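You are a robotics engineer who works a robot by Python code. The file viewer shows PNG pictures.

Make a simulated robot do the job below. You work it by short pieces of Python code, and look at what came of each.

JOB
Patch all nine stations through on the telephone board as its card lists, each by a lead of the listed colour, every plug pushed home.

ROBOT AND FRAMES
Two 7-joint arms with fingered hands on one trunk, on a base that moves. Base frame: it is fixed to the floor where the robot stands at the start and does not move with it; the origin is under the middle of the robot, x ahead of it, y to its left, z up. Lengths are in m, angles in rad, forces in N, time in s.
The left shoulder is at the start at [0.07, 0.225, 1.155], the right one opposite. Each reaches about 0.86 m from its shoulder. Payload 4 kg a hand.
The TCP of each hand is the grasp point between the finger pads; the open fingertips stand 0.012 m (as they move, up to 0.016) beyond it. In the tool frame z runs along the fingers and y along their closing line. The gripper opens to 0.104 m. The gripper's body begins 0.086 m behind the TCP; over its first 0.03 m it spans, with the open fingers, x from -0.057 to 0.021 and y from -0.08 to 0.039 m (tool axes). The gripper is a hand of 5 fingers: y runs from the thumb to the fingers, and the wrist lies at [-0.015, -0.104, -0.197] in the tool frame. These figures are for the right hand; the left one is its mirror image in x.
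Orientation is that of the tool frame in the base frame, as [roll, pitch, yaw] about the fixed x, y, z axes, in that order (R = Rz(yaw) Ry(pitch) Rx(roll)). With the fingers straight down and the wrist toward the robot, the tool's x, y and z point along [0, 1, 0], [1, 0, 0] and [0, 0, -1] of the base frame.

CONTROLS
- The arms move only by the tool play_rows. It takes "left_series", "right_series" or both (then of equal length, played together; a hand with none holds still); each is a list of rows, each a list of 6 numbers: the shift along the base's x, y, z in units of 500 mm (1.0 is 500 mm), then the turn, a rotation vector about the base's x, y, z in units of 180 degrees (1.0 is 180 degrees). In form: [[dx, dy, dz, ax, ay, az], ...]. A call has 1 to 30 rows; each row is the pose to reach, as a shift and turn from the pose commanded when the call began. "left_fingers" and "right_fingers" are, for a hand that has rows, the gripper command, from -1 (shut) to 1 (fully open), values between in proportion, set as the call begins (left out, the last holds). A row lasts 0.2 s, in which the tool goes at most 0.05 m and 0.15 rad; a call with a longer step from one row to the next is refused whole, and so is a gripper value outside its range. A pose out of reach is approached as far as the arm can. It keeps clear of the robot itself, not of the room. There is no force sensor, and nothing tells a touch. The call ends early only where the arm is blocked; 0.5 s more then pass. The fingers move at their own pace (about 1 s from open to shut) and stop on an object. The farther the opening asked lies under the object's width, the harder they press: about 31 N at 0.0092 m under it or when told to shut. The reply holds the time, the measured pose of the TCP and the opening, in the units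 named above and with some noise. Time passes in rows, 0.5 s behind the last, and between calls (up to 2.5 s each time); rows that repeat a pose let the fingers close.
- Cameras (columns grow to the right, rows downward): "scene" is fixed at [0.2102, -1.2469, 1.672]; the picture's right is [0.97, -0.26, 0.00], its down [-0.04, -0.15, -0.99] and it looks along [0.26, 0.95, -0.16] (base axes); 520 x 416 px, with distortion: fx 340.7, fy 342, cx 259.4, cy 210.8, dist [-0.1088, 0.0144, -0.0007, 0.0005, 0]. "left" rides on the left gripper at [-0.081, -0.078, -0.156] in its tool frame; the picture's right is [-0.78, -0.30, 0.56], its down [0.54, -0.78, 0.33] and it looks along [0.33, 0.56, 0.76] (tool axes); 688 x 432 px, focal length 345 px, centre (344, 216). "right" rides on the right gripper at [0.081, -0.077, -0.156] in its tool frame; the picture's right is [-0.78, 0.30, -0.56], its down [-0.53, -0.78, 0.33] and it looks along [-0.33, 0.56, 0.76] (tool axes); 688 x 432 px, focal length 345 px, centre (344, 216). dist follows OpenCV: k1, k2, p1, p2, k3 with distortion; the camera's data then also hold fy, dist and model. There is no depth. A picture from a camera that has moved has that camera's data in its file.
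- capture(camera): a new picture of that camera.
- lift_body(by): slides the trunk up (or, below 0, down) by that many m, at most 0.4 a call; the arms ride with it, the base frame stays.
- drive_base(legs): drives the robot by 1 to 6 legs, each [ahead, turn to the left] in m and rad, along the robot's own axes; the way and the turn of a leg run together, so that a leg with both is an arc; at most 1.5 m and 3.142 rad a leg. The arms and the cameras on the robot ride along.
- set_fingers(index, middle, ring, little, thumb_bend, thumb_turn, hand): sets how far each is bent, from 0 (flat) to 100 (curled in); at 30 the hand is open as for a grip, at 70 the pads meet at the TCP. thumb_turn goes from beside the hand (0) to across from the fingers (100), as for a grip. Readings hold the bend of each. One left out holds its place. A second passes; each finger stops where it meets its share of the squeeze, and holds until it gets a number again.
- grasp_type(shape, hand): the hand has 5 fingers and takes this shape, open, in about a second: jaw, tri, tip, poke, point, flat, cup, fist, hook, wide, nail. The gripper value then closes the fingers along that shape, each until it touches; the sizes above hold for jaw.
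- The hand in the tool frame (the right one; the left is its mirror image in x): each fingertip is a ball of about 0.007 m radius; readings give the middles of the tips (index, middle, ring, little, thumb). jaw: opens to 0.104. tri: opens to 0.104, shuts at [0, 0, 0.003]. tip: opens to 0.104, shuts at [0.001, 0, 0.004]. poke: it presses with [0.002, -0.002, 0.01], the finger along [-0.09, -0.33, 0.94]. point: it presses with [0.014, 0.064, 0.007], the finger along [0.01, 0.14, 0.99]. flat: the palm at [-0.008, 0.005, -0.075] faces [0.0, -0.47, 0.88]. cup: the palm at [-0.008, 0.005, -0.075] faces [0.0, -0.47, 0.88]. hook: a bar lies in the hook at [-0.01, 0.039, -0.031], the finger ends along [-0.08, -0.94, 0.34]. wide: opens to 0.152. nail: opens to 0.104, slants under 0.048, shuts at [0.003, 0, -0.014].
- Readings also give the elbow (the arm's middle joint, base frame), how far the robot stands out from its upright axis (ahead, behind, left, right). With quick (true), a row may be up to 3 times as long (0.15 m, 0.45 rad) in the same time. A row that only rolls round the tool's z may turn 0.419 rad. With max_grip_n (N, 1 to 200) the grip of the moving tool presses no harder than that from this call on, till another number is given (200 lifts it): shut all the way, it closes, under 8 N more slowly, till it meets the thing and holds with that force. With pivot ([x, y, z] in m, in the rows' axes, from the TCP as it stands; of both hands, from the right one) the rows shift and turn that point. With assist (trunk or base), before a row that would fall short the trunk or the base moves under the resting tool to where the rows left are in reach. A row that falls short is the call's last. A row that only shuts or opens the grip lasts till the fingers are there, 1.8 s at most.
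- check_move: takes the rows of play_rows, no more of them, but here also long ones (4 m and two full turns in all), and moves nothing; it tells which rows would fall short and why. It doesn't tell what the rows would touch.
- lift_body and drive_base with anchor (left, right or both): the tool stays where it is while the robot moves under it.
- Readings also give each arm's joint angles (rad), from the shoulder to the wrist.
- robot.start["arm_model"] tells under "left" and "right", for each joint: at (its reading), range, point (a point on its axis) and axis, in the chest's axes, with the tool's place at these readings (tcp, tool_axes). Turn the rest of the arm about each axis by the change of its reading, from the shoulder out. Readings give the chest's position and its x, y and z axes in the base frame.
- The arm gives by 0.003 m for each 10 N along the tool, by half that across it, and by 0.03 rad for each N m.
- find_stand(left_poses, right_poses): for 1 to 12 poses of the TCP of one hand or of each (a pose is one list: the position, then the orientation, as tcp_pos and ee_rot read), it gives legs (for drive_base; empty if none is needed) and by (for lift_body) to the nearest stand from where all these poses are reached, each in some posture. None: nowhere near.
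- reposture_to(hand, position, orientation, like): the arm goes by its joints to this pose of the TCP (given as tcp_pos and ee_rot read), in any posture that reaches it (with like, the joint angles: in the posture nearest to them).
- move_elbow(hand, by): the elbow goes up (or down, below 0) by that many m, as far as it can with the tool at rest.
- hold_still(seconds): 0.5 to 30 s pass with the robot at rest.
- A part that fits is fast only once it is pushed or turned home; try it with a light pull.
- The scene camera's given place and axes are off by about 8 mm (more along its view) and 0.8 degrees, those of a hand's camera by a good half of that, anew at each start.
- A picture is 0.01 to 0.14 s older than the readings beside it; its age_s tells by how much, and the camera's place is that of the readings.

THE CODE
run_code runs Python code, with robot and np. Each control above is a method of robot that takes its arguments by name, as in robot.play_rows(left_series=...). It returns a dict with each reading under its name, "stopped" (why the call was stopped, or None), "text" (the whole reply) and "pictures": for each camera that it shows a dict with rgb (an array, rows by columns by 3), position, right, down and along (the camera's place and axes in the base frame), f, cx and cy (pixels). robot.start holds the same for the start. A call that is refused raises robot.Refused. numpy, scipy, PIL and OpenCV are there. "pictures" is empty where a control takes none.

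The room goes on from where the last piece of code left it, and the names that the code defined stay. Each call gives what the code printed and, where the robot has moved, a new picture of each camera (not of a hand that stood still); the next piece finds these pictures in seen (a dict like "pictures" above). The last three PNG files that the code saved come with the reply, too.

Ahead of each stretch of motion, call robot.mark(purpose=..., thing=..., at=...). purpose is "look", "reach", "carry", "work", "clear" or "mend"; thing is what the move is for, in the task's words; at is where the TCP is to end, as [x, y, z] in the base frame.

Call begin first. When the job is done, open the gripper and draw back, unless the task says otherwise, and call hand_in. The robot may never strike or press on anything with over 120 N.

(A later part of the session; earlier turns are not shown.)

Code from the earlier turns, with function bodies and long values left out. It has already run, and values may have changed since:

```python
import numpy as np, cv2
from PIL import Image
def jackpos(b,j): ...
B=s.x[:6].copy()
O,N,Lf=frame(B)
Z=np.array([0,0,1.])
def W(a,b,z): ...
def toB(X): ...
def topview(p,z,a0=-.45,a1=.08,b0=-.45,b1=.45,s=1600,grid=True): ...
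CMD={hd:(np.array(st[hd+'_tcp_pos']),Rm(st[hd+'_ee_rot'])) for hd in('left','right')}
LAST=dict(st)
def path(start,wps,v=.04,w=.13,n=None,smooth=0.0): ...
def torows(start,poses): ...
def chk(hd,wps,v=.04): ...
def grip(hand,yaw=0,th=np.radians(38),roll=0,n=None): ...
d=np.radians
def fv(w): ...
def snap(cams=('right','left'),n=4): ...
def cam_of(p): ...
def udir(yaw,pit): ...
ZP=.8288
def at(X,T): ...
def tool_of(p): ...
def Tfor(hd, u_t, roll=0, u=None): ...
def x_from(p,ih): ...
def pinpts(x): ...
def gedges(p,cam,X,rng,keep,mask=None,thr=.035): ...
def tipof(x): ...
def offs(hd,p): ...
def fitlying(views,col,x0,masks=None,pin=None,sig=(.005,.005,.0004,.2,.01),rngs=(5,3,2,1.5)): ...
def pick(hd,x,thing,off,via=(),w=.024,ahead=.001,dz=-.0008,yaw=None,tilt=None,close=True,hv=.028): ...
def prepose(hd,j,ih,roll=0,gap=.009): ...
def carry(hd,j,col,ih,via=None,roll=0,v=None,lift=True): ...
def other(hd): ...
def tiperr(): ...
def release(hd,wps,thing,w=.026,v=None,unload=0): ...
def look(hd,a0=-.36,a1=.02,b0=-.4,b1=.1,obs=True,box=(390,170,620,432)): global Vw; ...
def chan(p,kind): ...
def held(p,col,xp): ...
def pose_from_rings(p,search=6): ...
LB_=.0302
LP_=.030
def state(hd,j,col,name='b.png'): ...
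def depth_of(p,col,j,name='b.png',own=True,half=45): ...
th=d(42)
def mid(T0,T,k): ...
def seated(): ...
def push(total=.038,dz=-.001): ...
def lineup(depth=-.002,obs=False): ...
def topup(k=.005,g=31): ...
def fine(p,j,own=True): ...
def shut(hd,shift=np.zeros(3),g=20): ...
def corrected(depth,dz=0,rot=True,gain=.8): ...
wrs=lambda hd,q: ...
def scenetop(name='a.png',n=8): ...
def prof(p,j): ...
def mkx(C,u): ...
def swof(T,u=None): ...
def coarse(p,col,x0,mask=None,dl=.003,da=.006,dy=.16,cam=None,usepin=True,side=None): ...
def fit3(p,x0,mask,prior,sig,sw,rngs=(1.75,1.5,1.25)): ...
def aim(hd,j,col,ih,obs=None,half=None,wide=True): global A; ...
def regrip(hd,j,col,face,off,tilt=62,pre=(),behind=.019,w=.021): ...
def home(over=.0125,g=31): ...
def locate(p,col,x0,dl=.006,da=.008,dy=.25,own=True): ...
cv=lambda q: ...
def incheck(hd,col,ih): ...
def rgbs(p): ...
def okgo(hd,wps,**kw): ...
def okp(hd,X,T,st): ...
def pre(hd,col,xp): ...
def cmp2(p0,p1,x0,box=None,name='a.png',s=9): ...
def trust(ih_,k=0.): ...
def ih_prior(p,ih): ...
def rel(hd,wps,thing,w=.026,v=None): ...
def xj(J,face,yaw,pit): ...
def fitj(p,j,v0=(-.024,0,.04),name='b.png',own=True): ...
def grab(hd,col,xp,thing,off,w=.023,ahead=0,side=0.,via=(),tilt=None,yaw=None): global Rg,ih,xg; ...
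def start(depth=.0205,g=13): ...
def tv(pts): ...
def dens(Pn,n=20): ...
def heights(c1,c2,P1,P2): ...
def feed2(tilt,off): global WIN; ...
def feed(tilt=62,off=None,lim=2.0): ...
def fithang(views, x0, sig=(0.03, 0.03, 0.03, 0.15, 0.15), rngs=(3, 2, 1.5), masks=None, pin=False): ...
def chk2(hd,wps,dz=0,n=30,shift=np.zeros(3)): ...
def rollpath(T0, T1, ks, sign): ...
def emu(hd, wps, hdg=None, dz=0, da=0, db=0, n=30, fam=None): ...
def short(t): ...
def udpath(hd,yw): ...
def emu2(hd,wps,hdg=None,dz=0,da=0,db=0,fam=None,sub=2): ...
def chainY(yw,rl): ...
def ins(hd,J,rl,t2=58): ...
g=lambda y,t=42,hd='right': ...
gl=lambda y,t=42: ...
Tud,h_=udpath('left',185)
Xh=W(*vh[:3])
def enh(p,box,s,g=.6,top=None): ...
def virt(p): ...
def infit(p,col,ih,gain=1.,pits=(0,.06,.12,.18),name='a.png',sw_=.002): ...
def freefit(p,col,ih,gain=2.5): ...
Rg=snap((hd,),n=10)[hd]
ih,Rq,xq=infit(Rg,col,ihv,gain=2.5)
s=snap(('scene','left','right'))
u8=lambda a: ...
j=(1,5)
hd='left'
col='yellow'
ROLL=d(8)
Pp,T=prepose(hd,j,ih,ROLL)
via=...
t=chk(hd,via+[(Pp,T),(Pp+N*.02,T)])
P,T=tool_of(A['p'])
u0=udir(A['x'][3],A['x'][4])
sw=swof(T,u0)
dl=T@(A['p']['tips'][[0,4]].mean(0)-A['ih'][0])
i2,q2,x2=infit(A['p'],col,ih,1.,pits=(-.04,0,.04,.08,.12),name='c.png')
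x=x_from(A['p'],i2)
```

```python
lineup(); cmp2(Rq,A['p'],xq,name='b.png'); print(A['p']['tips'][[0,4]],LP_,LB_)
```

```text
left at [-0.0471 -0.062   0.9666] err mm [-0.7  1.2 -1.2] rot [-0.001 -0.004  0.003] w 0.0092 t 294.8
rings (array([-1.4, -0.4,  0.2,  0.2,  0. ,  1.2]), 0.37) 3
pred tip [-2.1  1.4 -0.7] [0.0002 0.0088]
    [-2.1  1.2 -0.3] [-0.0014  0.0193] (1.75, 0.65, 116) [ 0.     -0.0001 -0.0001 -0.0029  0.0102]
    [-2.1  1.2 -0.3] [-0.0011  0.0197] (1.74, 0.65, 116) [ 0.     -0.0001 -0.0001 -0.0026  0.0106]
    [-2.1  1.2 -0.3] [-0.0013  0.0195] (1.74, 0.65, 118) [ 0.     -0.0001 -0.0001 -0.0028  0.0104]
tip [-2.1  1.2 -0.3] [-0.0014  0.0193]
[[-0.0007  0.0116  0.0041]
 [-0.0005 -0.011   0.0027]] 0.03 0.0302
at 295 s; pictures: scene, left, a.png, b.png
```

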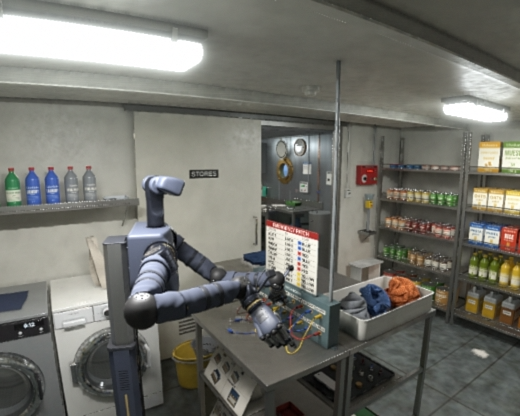

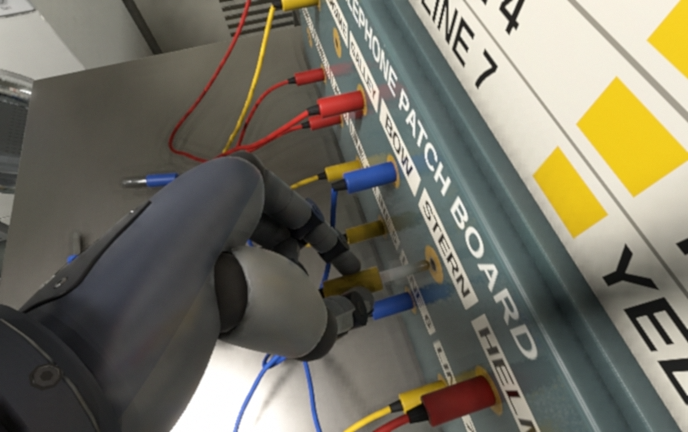

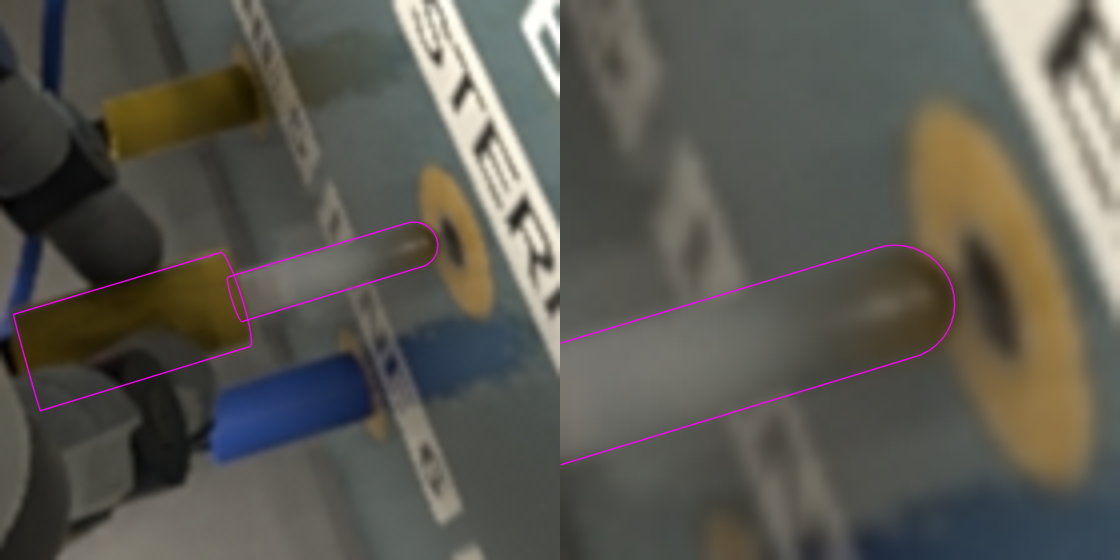

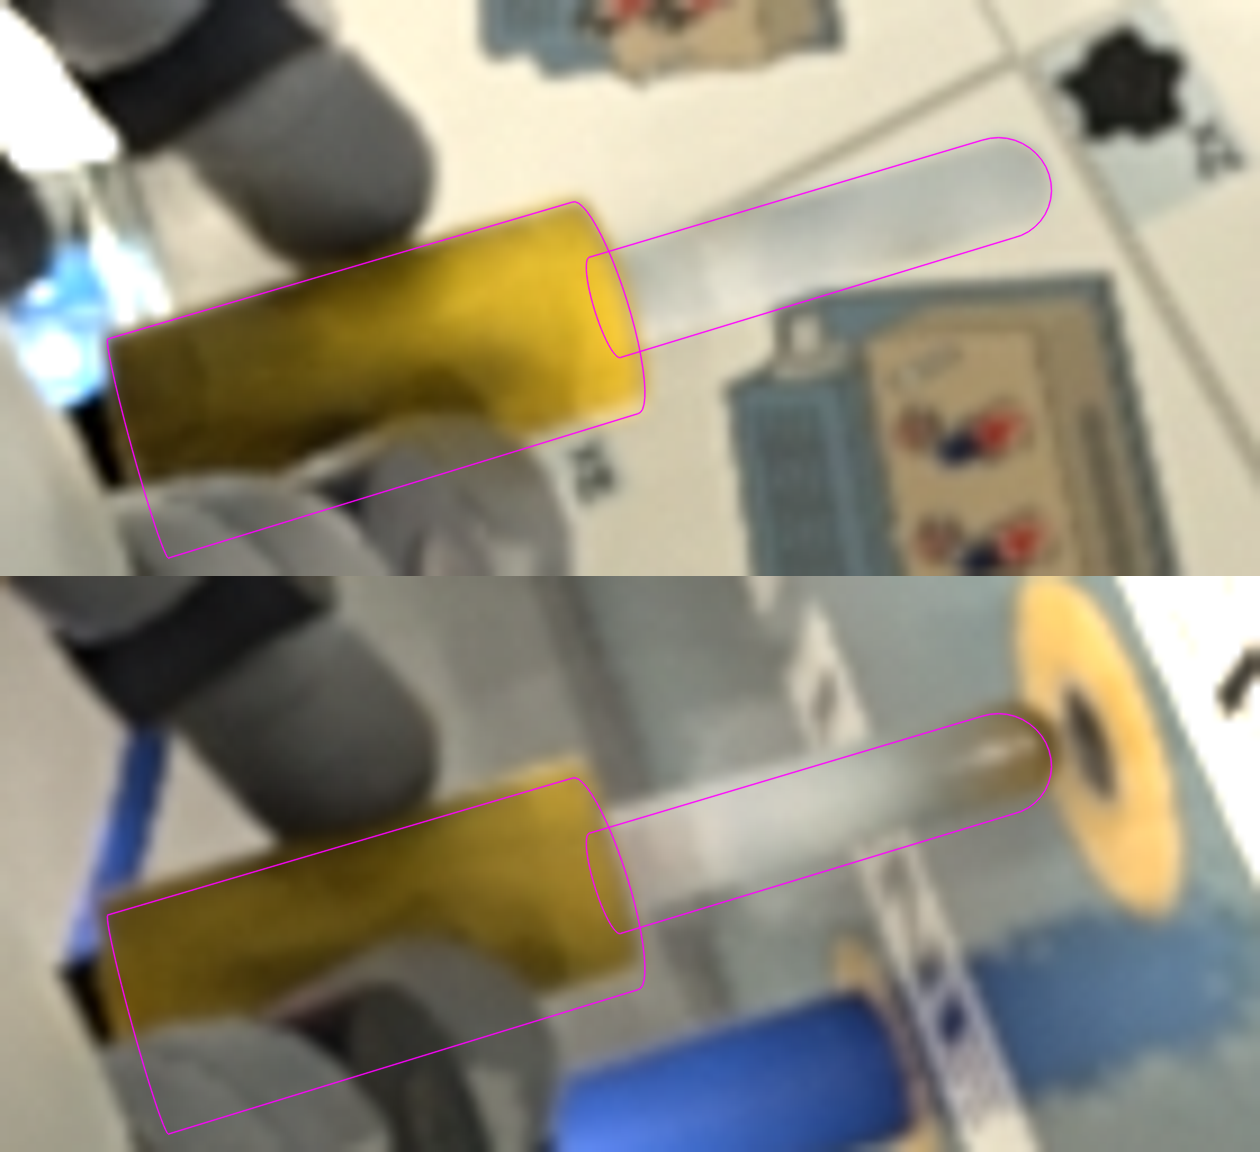

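```python
WIN=(-.026,-.010); fc=start(depth=.0155); v=fitj(A['pin'],j,(fc/1e3,0,.02),name='a.png'); print(fc,A['lag'])
```

```text
left at [-0.0335 -0.0658  0.9691] err mm [-4.8 -1.6  1.5] rot [0.    0.003 0.   ] w 0.0092 t 296.0
[[-0.0011, 0.0105, 0.0036], [0.0011, -0.011, 0.0018]]
rings 0 0 tips [[-31.0, 10.1, 0.3], [-33.3, -11.2, 3.7]] cmd-true [ 4.9  1.7 -2.6] face [-18.2    2.57]
fitj [-0.0183  0.0604  0.0113  0.0068  0.0306] 41
-18.2 0.0048653515318440015
at 296 s; pictures: scene, left, b.png, a.png
```

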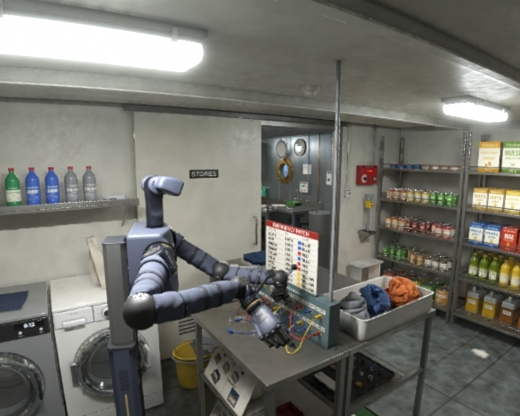

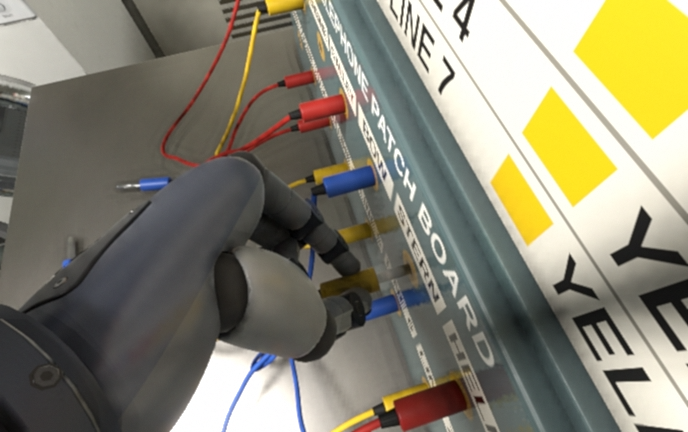

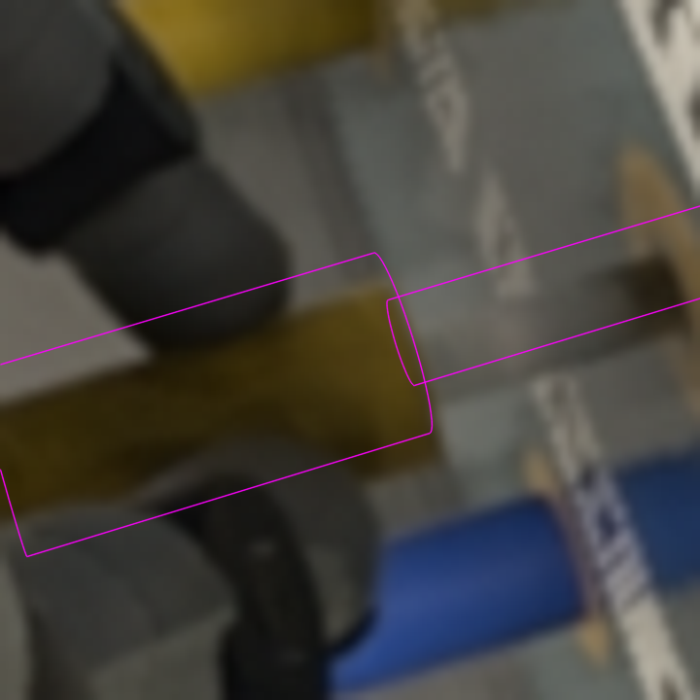

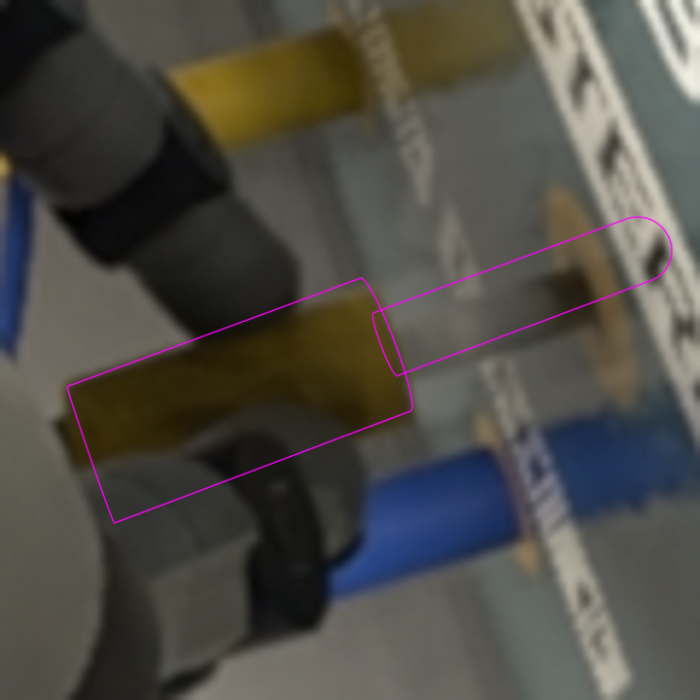

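```python
P,T=CMD[hd]; J=jackpos(B,j); Tn=grip(hd,0,d(61),ROLL)
print(chk(hd,[(P-N*.003,T),at(J-N*.037,Tn),at(J-N*.005,Tn)])[:200])
WIN=(-.024,-.010)
regrip(hd,j,col,-.0178,-Lf*.0012+Z*.0007-N*.0006,pre=[(P-N*.004,T)],tilt=61); v=fitj(A['preg'],j,(A['face']/1e3,0,.03),name='a.png')
```

```text
every row is in reach
left fingertips at the last pose, as now bent (base frame): [[0.78, 0.291, 0.965], [0.726, 0.264, 0.989], [0.714, 0.256, 0.978], [0.705, 0.251, 0.97], [0.784, 0.271, 0.967]]
left at [-0.0402 -0.0649  0.9644] err mm [-1.  -0.8 -1.3] rot [0.001 0.005 0.003] w 0.0198 t 297.4
regrip rings 10 tips [[-37.5, 20.4, -2.5], [-38.6, -14.7, -2.0]] face (-22.2, 1.43)
fitj [-0.0207  0.0016 -0.0015  0.0071  0.0314] 87
at 298 s; pictures: scene, left, c.png, a.png
```

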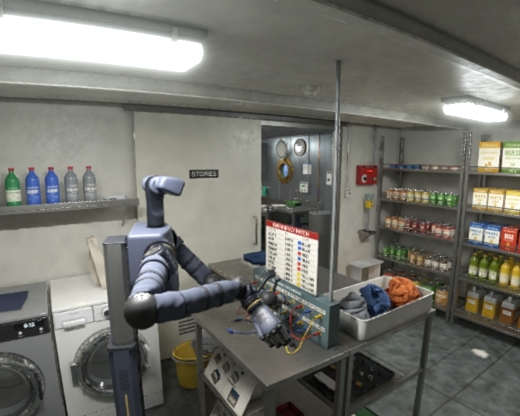

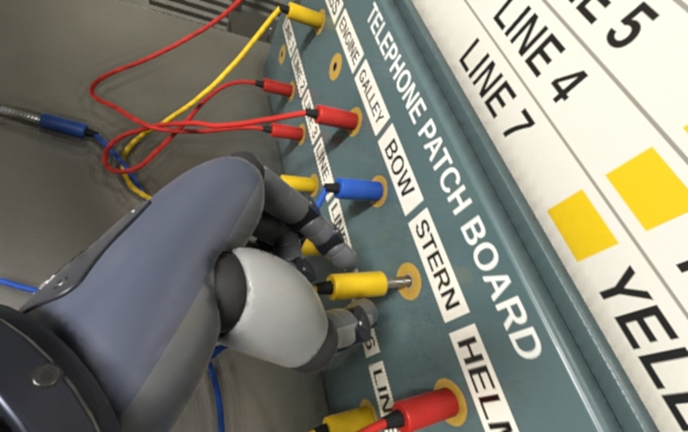

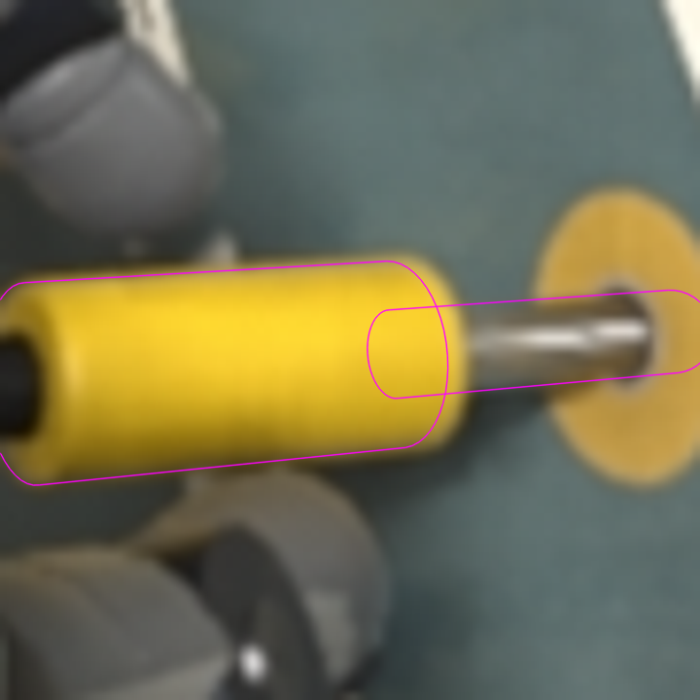

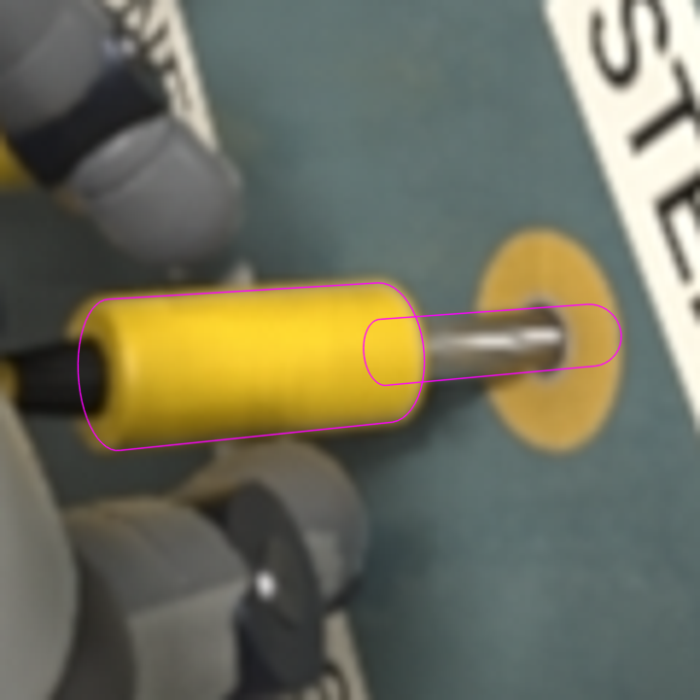

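```python
A['face']=-20.7; WIN=(-.012,.0005); A['tp']=A['tp']+[0,-.0018,0]; home()
```

```text
left at [-0.0183 -0.0665  0.9687] err mm [-11.9  -1.5   4. ] rot [-0.001 -0.     0.004] w 0.0029 t 299.7
rings 9 0.19 tips [[-13.0, 11.2, -1.4], [-17.8, -9.0, 0.3]] cmd-true [11.8 -0.4 -2.9] face [0.   1.13]
fine (array([ -0.88, -31.13,   6.91,  -0.  ,  -0.  ]), 61)
at 300 s; pictures: scene, right, left, b.png
```

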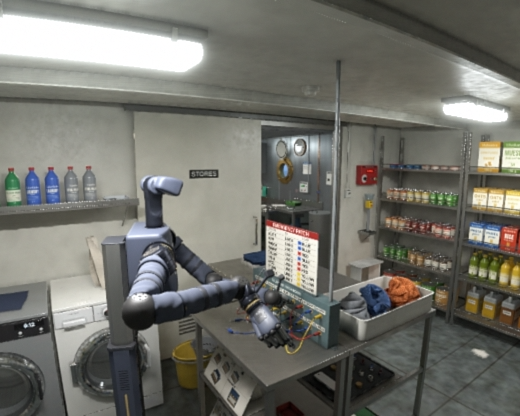

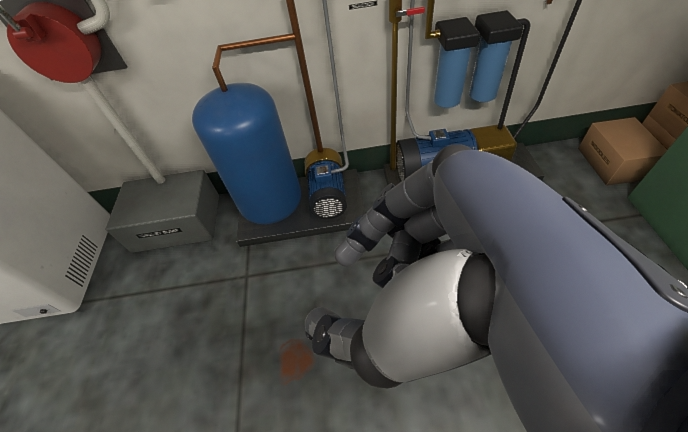

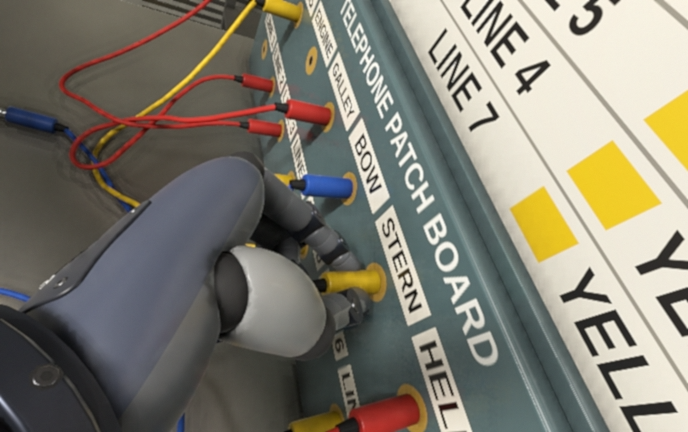

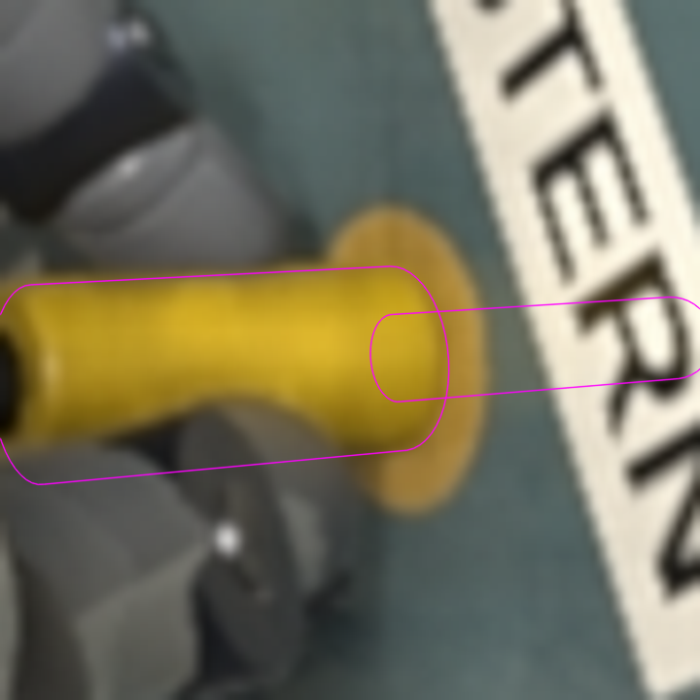

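```python
sc=scenetop('a.png')
X2=W(-.2935,.062,ZP); X1=W(-.203,.150,ZP); J3=jackpos(B,(1,2)); J1=jackpos(B,(0,0))
up=(CMD['left'][0]-N*.08+Z*.05,CMD['left'][1])
for tl in(0,20,42):
    print('left +95',tl,emu2('left',[up,at(W(-.25,.02,.97),grip('left',d(45),d((tl+50)/2))),at(X2+Z*.08,grip('left',d(95),d(tl))),at(X2,grip('left',d(95),d(tl)))],sub=3))
for tl in(0,20,30,42):
    print('left -265',tl,emu2('left',[up,at(W(-.25,.0,.97),grip('left',d(-80),d(25))),at(W(-.28,.03,.95),grip('left',d(-170),d(10))),at(X2+Z*.08,grip('left',d(-265),d(tl))),at(X2,grip('left',d(-265),d(tl)))],sub=4))
print(LAST['right_joints'] if 'right_joints' in LAST else [k for k in LAST])
print(toB(CMD['right'][0]),CMD['right'][1])
for tl in(20,42):
    print('right +95',tl,emu2('right',[at(W(-.33,-.3,1.0),grip('right',d(45),d(tl))),at(X2+Z*.08,grip('right',d(95),d(tl))),at(X2,grip('right',d(95),d(tl)))],sub=4))
```

```text
left +95 0 left: row 4, 5, 6, 7, 8, 9, 10, 11, 12 (row 4: the arm would meet the robot's body; short by 0.044 m and 0.227 rad; ; )
left +95 20 left: row 4, 5, 6, 7, 8, 9, 10, 11, 12 (row 4: the arm would meet the robot's body; short by 0.043 m and 0.192 rad; ; )
left +95 42 left: row 4, 5, 6, 7, 8, 9, 10, 11, 12 (row 4: the arm would meet the robot's body; short by 0.043 m and 0.192 rad; ; )
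left -265 0 left: row 13, 14, 15, 16, 17, 18, 19, 20 (row 13: the arm would meet the robot's body; short by 0.006 m and 2.775 rad; ; )
left -265 20 left: row 13, 14, 15, 16, 17, 18, 19, 20 (row 13: the arm would meet the robot's body; short by 0.006 m and 2.775 rad; ; )
left -265 30 left: row 13, 14, 15, 16, 17, 18, 19, 20 (row 13: the arm would meet the robot's body; short by 0.006 m and 2.775 rad; ; )
left -265 42 left: row 13, 14, 15, 16, 17, 18, 19, 20 (row 13: the arm would meet the robot's body; short by 0.006 m and 2.793 rad; ; )
['stopped', 'text', 'time_s', 'left_tcp_pos', 'left_ee_rot', 'left_grip_width', 'left_shape', 'left_bend', 'left_fingertips', 'left_joint angles', 'left_elbow', 'right_tcp_pos', 'right_ee_rot', 'right_grip_width', 'right_shape', 'right_bend', 'right_fingertips', 'right_joint angles', 'right_elbow', 'trunk travel left (down, up)', 'robot x, y, heading', 'stands out', 'chest position', 'chest axes', 'pictures', 'arm_model', "right joints allow a turn about the tool's z of", "left joints allow a turn about the tool's z of", 'right hand out of reach, approached as far as the arm can']
[-0.4411 -0.6041  1.1416] [[ 0.741  -0.1055  0.6632]
 [-0.0788 -0.9944 -0.0702]
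 [ 0.6669 -0.0003 -0.7452]]
right +95 20 right: row 8, 10, 11, 12 (row 8: the arm would meet the other arm; short by 0.069 m and 0.157 rad; ; )
right +95 42 right: row 3, 4, 5, 6, 7, 8, 9, 10, 11, 12 (row 3: joint 3, 5 at its end ; short by 0.07 m and 0.244 rad; ; )
at 300 s; pictures: scene, a.png
```

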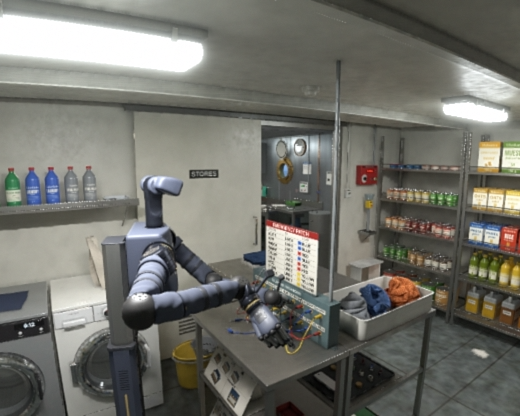

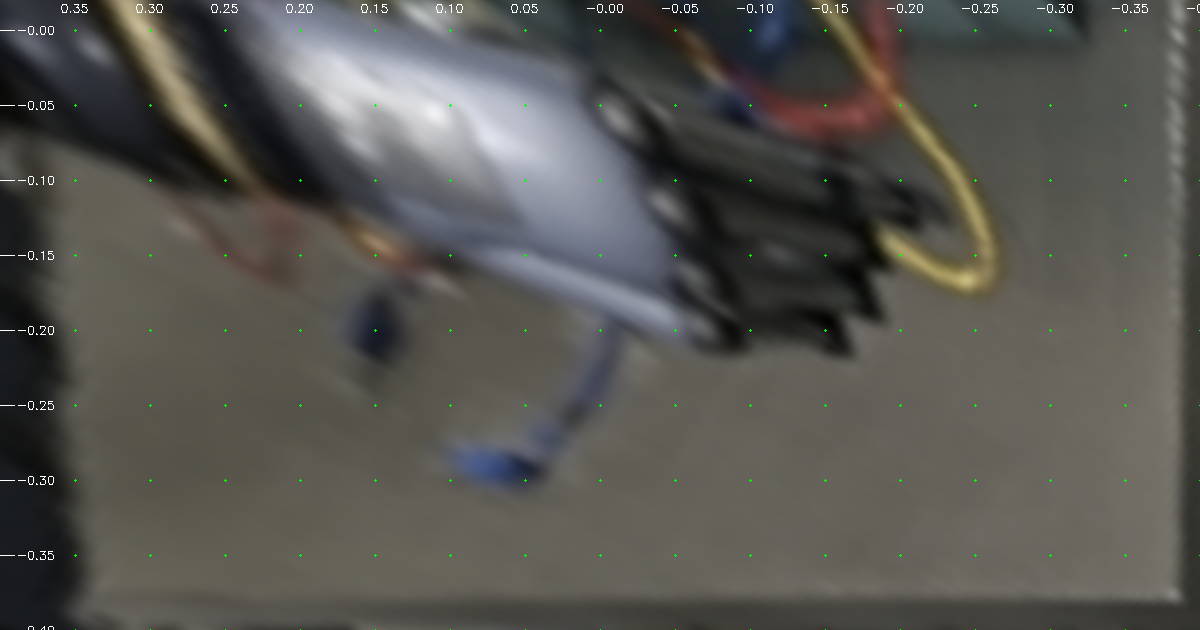

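```python
print(LAST['left_joint angles'],LAST['right_joint angles'])
for h_ in('left','right'): print([ (q['range']) for q in robot.start['arm_model'][h_]['joints']] if 'joints' in robot.start['arm_model'][h_] else robot.start['arm_model'][h_])
def unw(rows):
    rows=[list(r) for r in rows]; prev=np.zeros(3)
    for r in rows:
        v=np.array(r[3:]); n=np.linalg.norm(v)
        if n>1e-6:
            alt=v*(n-2)/n
            if np.linalg.norm(alt-prev)<np.linalg.norm(v-prev): v=alt
        r[3:]=v.tolist(); prev=v
    return rows
def emu3(hd,wps,sub=3):
    rows=[]; prev=CMD[hd]
    for q in wps: rows+=path(prev,[q],n=sub); prev=q
    try: t=robot.check_move(**{hd+'_series':unw(torows(CMD[hd],rows))})['text'].split('\n')[0]
    except robot.Refused as e: t='REF '+str(e)
    return t.replace(' hand would fall short','').replace('(1 is at the shoulder)','').replace('with assist the robot looks for a place from which the rows are in reach','')[:200]
for tl in(0,20,30,42):
    print('left -265',tl,emu3('left',[up,at(W(-.25,.0,.97),grip('left',d(-80),d(25))),at(W(-.28,.03,.95),grip('left',d(-170),d(10))),at(X2+Z*.08,grip('left',d(-265),d(tl))),at(X2,grip('left',d(-265),d(tl)))],sub=4))
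```

```text
[0.756, -0.182, -0.785, 0.881, -0.672, -1.688, 3.011] [1.995, 1.754, -2.054, 2.208, -2.597, 1.44, -0.677]
{'at': [-0.55571, 0.95278, 1.10392, 2.1478, 1.30725, -1.55299, 0.011], 'range': [[-1.15192, 2.96706], [-0.40143, 2.56563], [-2.56563, 2.56563], [0.03491, 2.51327], [-2.86234, 2.86234], [-2.00713, 2.00713], [-3.00197, 3.00197]], 'point': [[0.0698, 0.1548, 0.0001], [0.0698, 0.2248, 0.0001], [0.0396, 0.3055, -0.0486], [-0.0157, 0.5041, -0.1546], [0.0678, 0.5223, -0.1004], [0.2384, 0.5199, 0.0235], [0.2715, 0.5199, -0.0204]], 'axis': [[0.0, -1.0, -0.0002], [0.8496, 0.0001, -0.5275], [0.3056, -0.8152, 0.492], [0.5651, -0.2606, -0.7828], [-0.809, 0.0112, -0.5877], [-0.0092, -0.9999, -0.0064], [-0.602, 0.0004, 0.7985]], 'slides': [False, False, False, False, False, False, False], 'tcp': [0.3428, 0.5049, -0.1737], 'tool_axes': [[0.0005, 1.0, -0.0002], [1.0, -0.0005, 0.0002], [0.0002, -0.0002, -1.0]]}
{'at': [1.95285, 0.17541, -1.37462, 1.87117, -1.77971, 1.78565, -1.49365], 'range': [[-1.15192, 2.96706], [-0.40143, 2.56563], [-2.56563, 2.56563], [0.03491, 2.51327], [-2.86234, 2.86234], [-2.00713, 2.00713], [-3.00197, 3.00197]], 'point': [[0.0698, -0.1552, 0.0], [0.0698, -0.2252, 0.0], [0.1603, -0.2425, 0.0364], [0.3731, -0.2635, 0.1261], [0.3724, -0.1645, 0.147], [0.3327, 0.0408, 0.1734], [0.3658, 0.0408, 0.1295]], 'axis': [[0.0, -1.0, -0.0002], [0.3729, 0.0002, -0.9279], [0.9136, -0.1745, 0.3671], [-0.3973, -0.1922, 0.8973], [-0.1881, 0.9741, 0.1253], [-0.7963, -0.0765, -0.6], [0.6018, 0.0, -0.7987]], 'slides': [False, False, False, False, False, False, False], 'tcp': [0.4372, 0.0559, -0.0238], 'tool_axes': [[0.0005, 1.0, 0.0004], [1.0, -0.0005, -0.0001], [-0.0001, 0.0004, -1.0]]}
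left -265 0 every row is in reach
left -265 20 every row is in reach
left -265 30 every row is in reach
left -265 42 every row is in reach
at 300 s; pictures: scene
```

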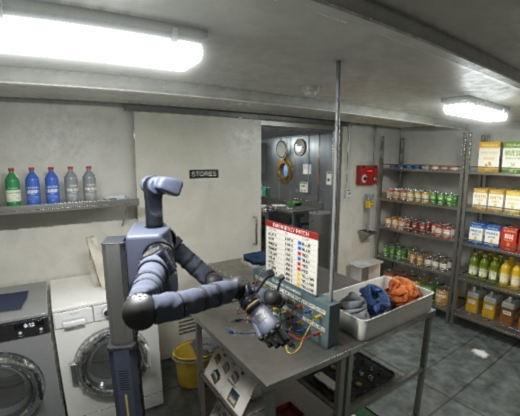

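```python
P,T=CMD['left']
wps=[(P-N*.09+Z*.045,grip('left',d(-12),d(48),d(4))),at(W(-.27,.03,1.0),grip('left',d(-75),d(28)))]
print(emu3('left',wps+[at(W(-.28,.04,.96),grip('left',d(-170),d(15))),at(X2+Z*.08,grip('left',d(-265),th)),at(X2,grip('left',d(-265),th)),at(X2,grip('left',d(-280),th))],sub=4))
rel('left',wps,'the yellow plug in STERN',w=.024,v=[.03,.04]); ROLL=0
Vw=snap(('left',)); p=Vw['left']; print(pose_from_rings(p)[1:],len(p['rings']))
Image.fromarray(u8(p['rgb'])).resize((1720,1080),Image.LANCZOS).save('a.png')
Image.fromarray(topview(cam_of(p),ZP,a0=-.38,a1=.02,b0=-.15,b1=.38,s=2400)).save('b.png')
```

```text
every row is in reach
left at [-0.0181 -0.066   0.9683] err mm [-0.9 -1.   2.2] rot [-0.004 -0.002  0.002] w 0.0029 t 300.2
left at [-0.2709  0.0313  1.0032] err mm [-0.9 -0.4  0.1] rot [-0.003  0.002  0.003] w 0.0219 t 303.5
(array([-0.6,  0.4,  0.7,  0.2,  0.3, -0.1]), 0.13) 17
at 303 s; pictures: scene, right, left, a.png, b.png
```

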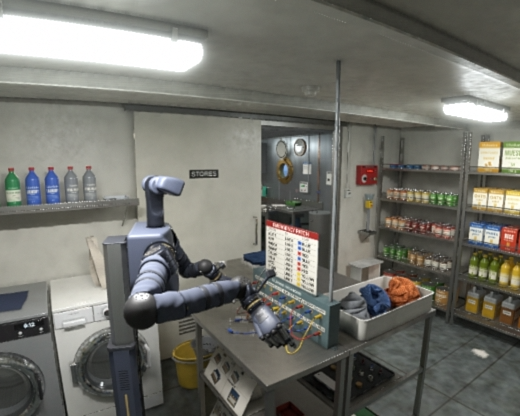

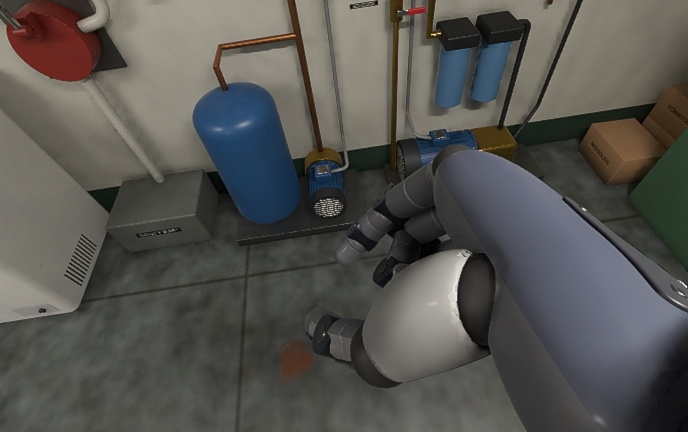

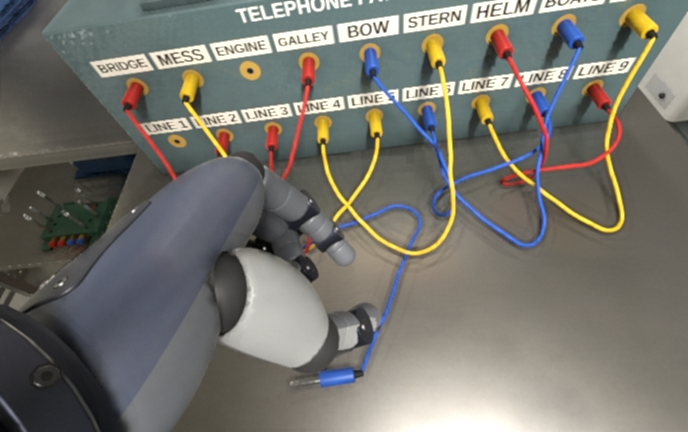

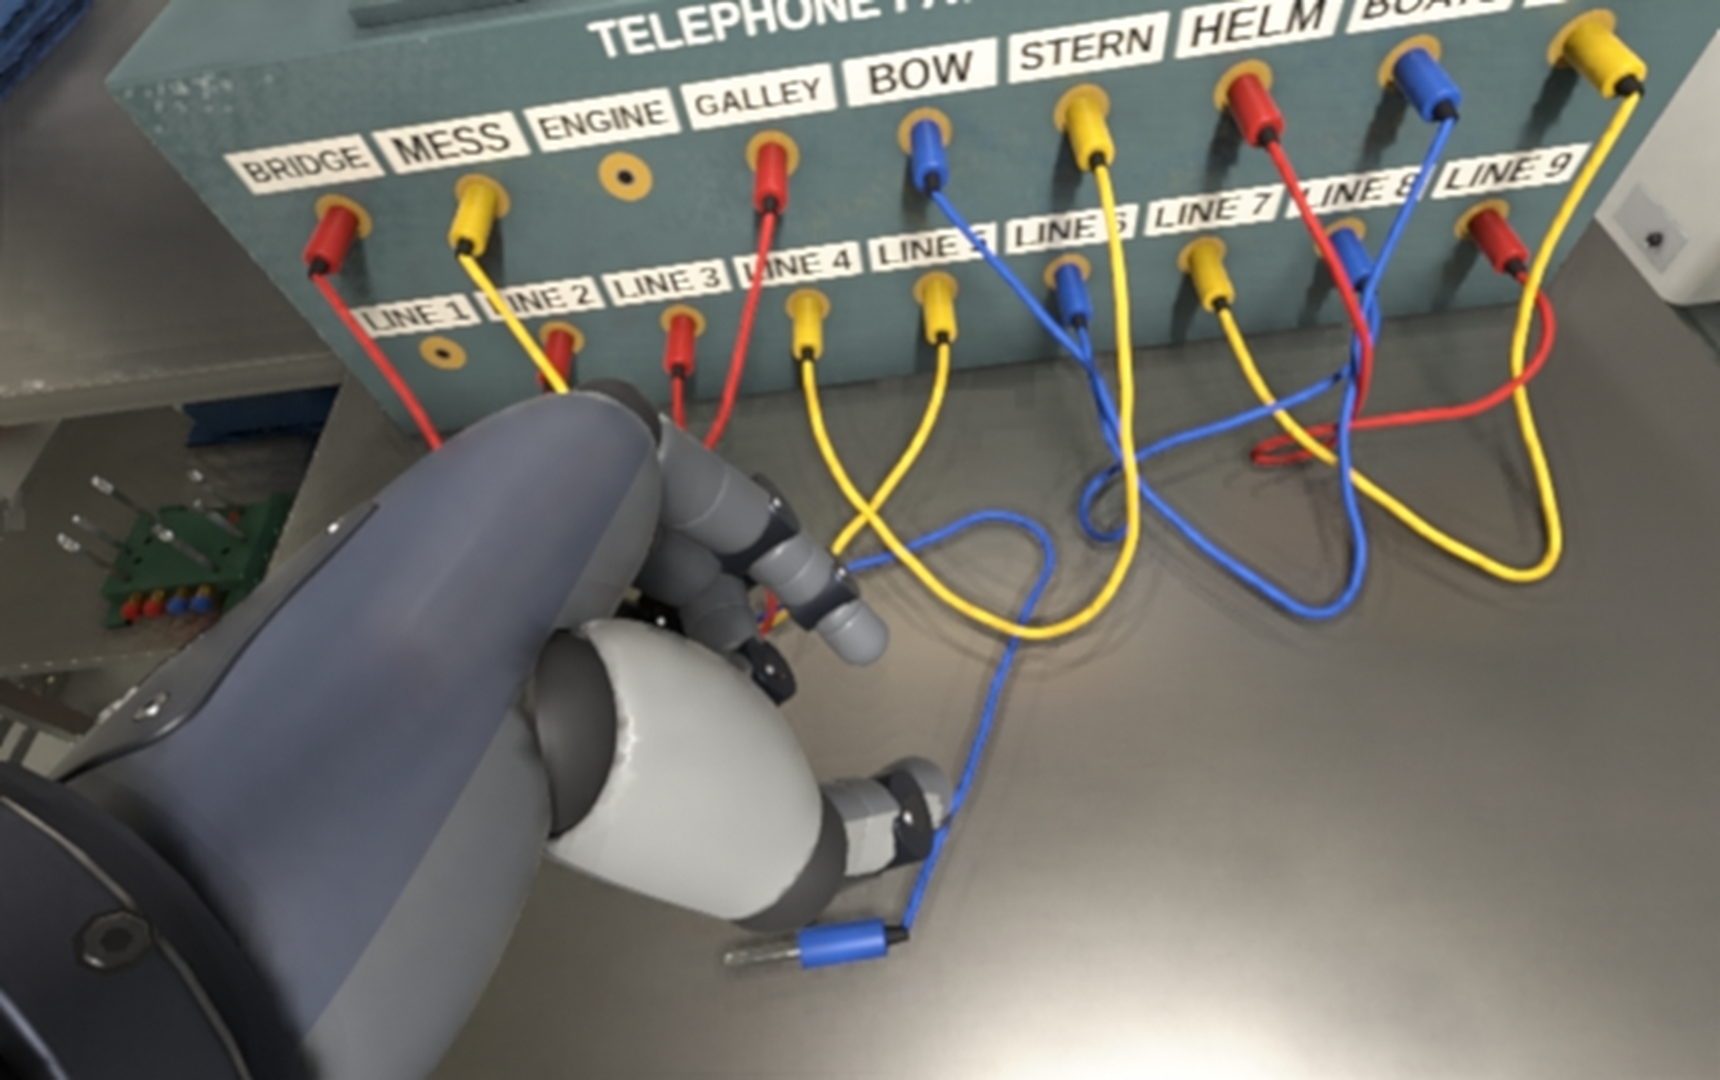

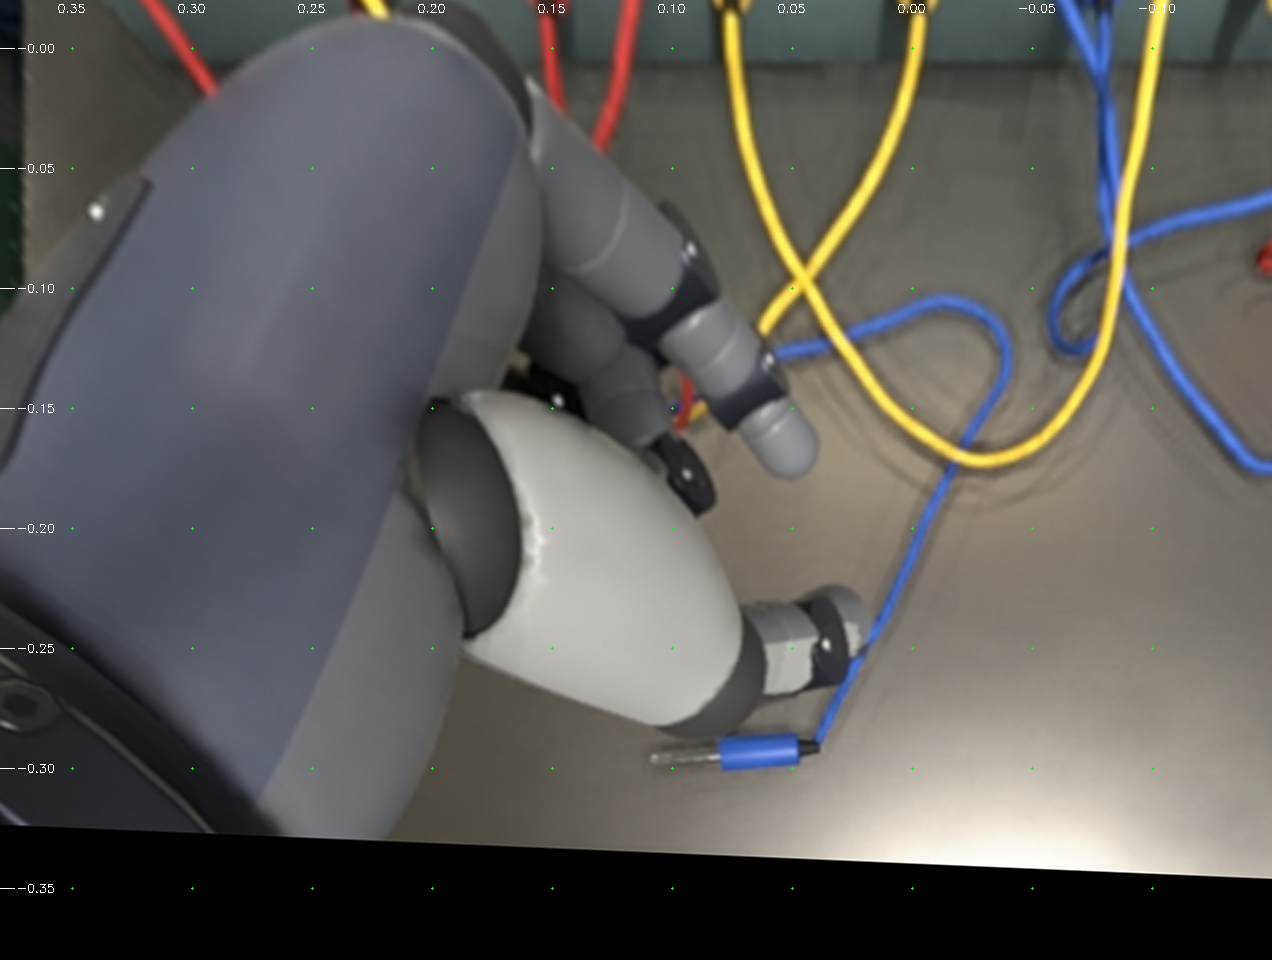

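```python
p=Vw['left']; WIN=(-.012,.0005)
print('T6',depth_of(p,'yellow',(1,5),None,False),fine(p,(1,5),False))
hd='left'; col='blue'
xb2=locate(p,col,(-.293,.063,d(94)))
if 'torows0' not in globals():
    torows0=torows
    def torows(start,poses): return unw(torows0(start,poses))
yw=xb2[3]-2*np.pi if xb2[3]>0 else xb2[3]; u=udir(xb2[3],0); X2=W(xb2[0],xb2[1],ZP); Tn=grip(hd,yw,th)
wps=[at(W(-.285,.035,.96),grip(hd,d(-170),d(22))),at(X2-u*.02+Z*.055,Tn)]
print(emu3(hd,wps+[at(X2,Tn),at(X2+Z*.04,Tn),at(W(-.28,.08,.92),grip(hd,d(-170),d(22))),at(W(-.22,.10,.96),grip(hd,d(-70),d(30))),at(J3-N*.07,grip(hd,0,th)),at(J3-N*.025,grip(hd,0,th)),at(J3-N*.005,grip(hd,0,d(60)))],sub=3))
```

```text
T6 (-1.2, 0.88) (array([ -2.16, -32.27,   7.3 ,  -0.02,   0.  ]), 49)
lying [-0.2931  0.0632  0.8289  1.6853 -0.0057] [(59, 7)]
every row is in reach
at 303 s; pictures: scene, a.png
```

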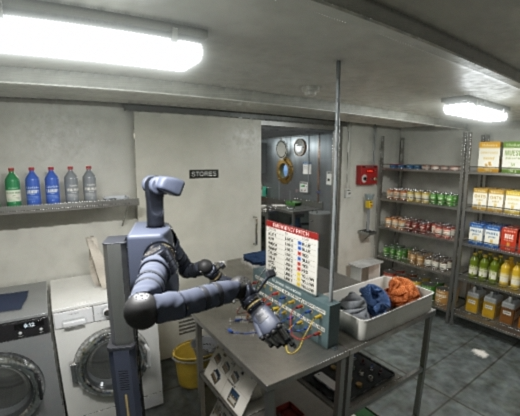

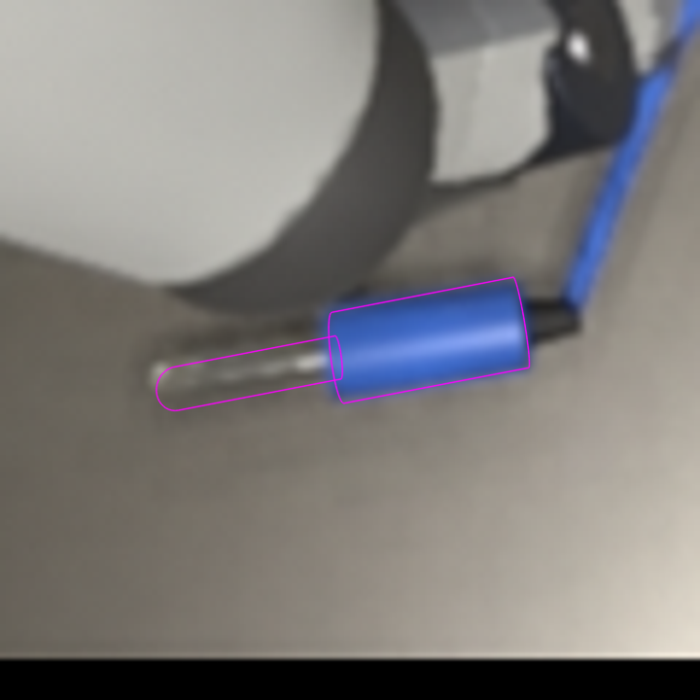

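```python
COL={(1,0):'red',(1,1):'yellow',(1,2):'blue',(1,3):'red',(1,4):'blue',(1,5):'yellow',(1,6):'red',(1,7):'blue',(1,8):'yellow',(0,0):'blue',(0,1):'red',(0,2):'red',(0,3):'yellow',(0,4):'yellow',(0,5):'blue',(0,6):'yellow',(0,7):'blue',(0,8):'red'}
WIN=(-.006,.0015)
for j_,c_ in COL.items():
    if j_ in((1,2),(0,0)): continue
    try: print(j_,c_,depth_of(p,c_,j_,None,False),fine(p,j_,False))
    except Exception as e: print(j_,e)
pA=p
xb2[3]=1.655; yw=xb2[3]-2*np.pi; u=udir(xb2[3],0); Tn=grip(hd,yw,th)
wps=[at(W(-.285,.035,.96),grip(hd,d(-170),d(22))),at(X2-u*.02+Z*.055,Tn)]
robot.mark(purpose='reach',thing='the blue plug for ENGINE',at=at(X2,Tn)[0].tolist())
r=okgo(hd,wps,f=fv(.024),w=.14)
Vw=snap((hd,)); p=Vw[hd]; print(pose_from_rings(p)[1:],len(p['rings'])); xb=locate(p,col,(xb2[0],xb2[1],xb2[3])); o=offs(hd,p); print(np.array([o[0]@N,o[0]@Lf,o[0][2]])*1e3,o[1])
```

```text
(1, 0) red (-1.2, 3.94) (array([ -0.45, -30.87,   6.44,   0.01,   0.01]), 55)
(1, 1) yellow (1.4, 1.13) (array([ -0.99, -31.31,   7.17,   0.45,   0.  ]), 54)
(1, 3) red (-1.4, 3.96) (array([ -0.37, -30.87,   6.46,   0.31,   0.  ]), 58)
(1, 4) blue (-1.2, 4.38) (array([ -1.14, -31.41,   6.85,  -0.01,   0.  ]), 55)
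(1, 5) yellow (1.4, 0.97) (array([ -2.16, -32.27,   7.3 ,  -0.02,   0.  ]), 49)
(1, 6) red (-1.8, 4.34) (array([ -0.97, -31.49,   6.45,   0.  ,  -0.  ]), 57)
(1, 7) blue (-1.4, 4.69) (array([ -1.39, -30.78,   6.88,  -0.  ,   0.  ]), 54)
(1, 8) yellow (-1.0, 2.6) (array([ -1.26, -31.66,   7.39,  -0.01,   0.02]), 44)
(0, 1) red (-1.2, 3.95) (array([ -1.2 , -31.77,   6.86,   0.  ,  -0.  ]), 34)
(0, 2) red (-1.6, 3.88) (array([ -0.63, -30.96,   6.43,  -0.  ,  -0.  ]), 39)
(0, 3) yellow (1.4, 1.42) (array([ -1.66, -32.07,   7.05,   0.02,   0.  ]), 45)
(0, 4) yellow (1.4, 1.38) (array([ -1.32, -31.74,   7.36,  -0.01,   0.  ]), 44)
(0, 5) blue (-1.6, 4.38) (array([ -1.54, -31.9 ,   6.91,   0.  ,  -0.  ]), 43)
(0, 6) yellow (1.2, 1.95) (array([ -1.55, -32.06,   7.26,   0.  ,  -0.  ]), 47)
(0, 7) blue (-1.4, 3.9) (array([ -1.45, -31.79,   6.89,   0.  ,  -0.  ]), 29)
(0, 8) red (-1.2, 4.73) (array([ -0.19, -30.59,   6.25,  -0.31,   0.  ]), 58)
left at [-0.2917  0.0393  0.8871] err mm [ 0.  -1.7  0.7] rot [-0.002  0.003  0.004] w 0.0219 t 308.7
(array([0., 0., 0., 0., 0., 0.]), 0) 0
lying [-0.2967  0.0591  0.8288  1.5297  0.0003] [(0, 12)]
[-0.6238 -1.6383  0.9522] [-0.0024  0.0023  0.003 ]
at 309 s; pictures: scene, left, a.png
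```

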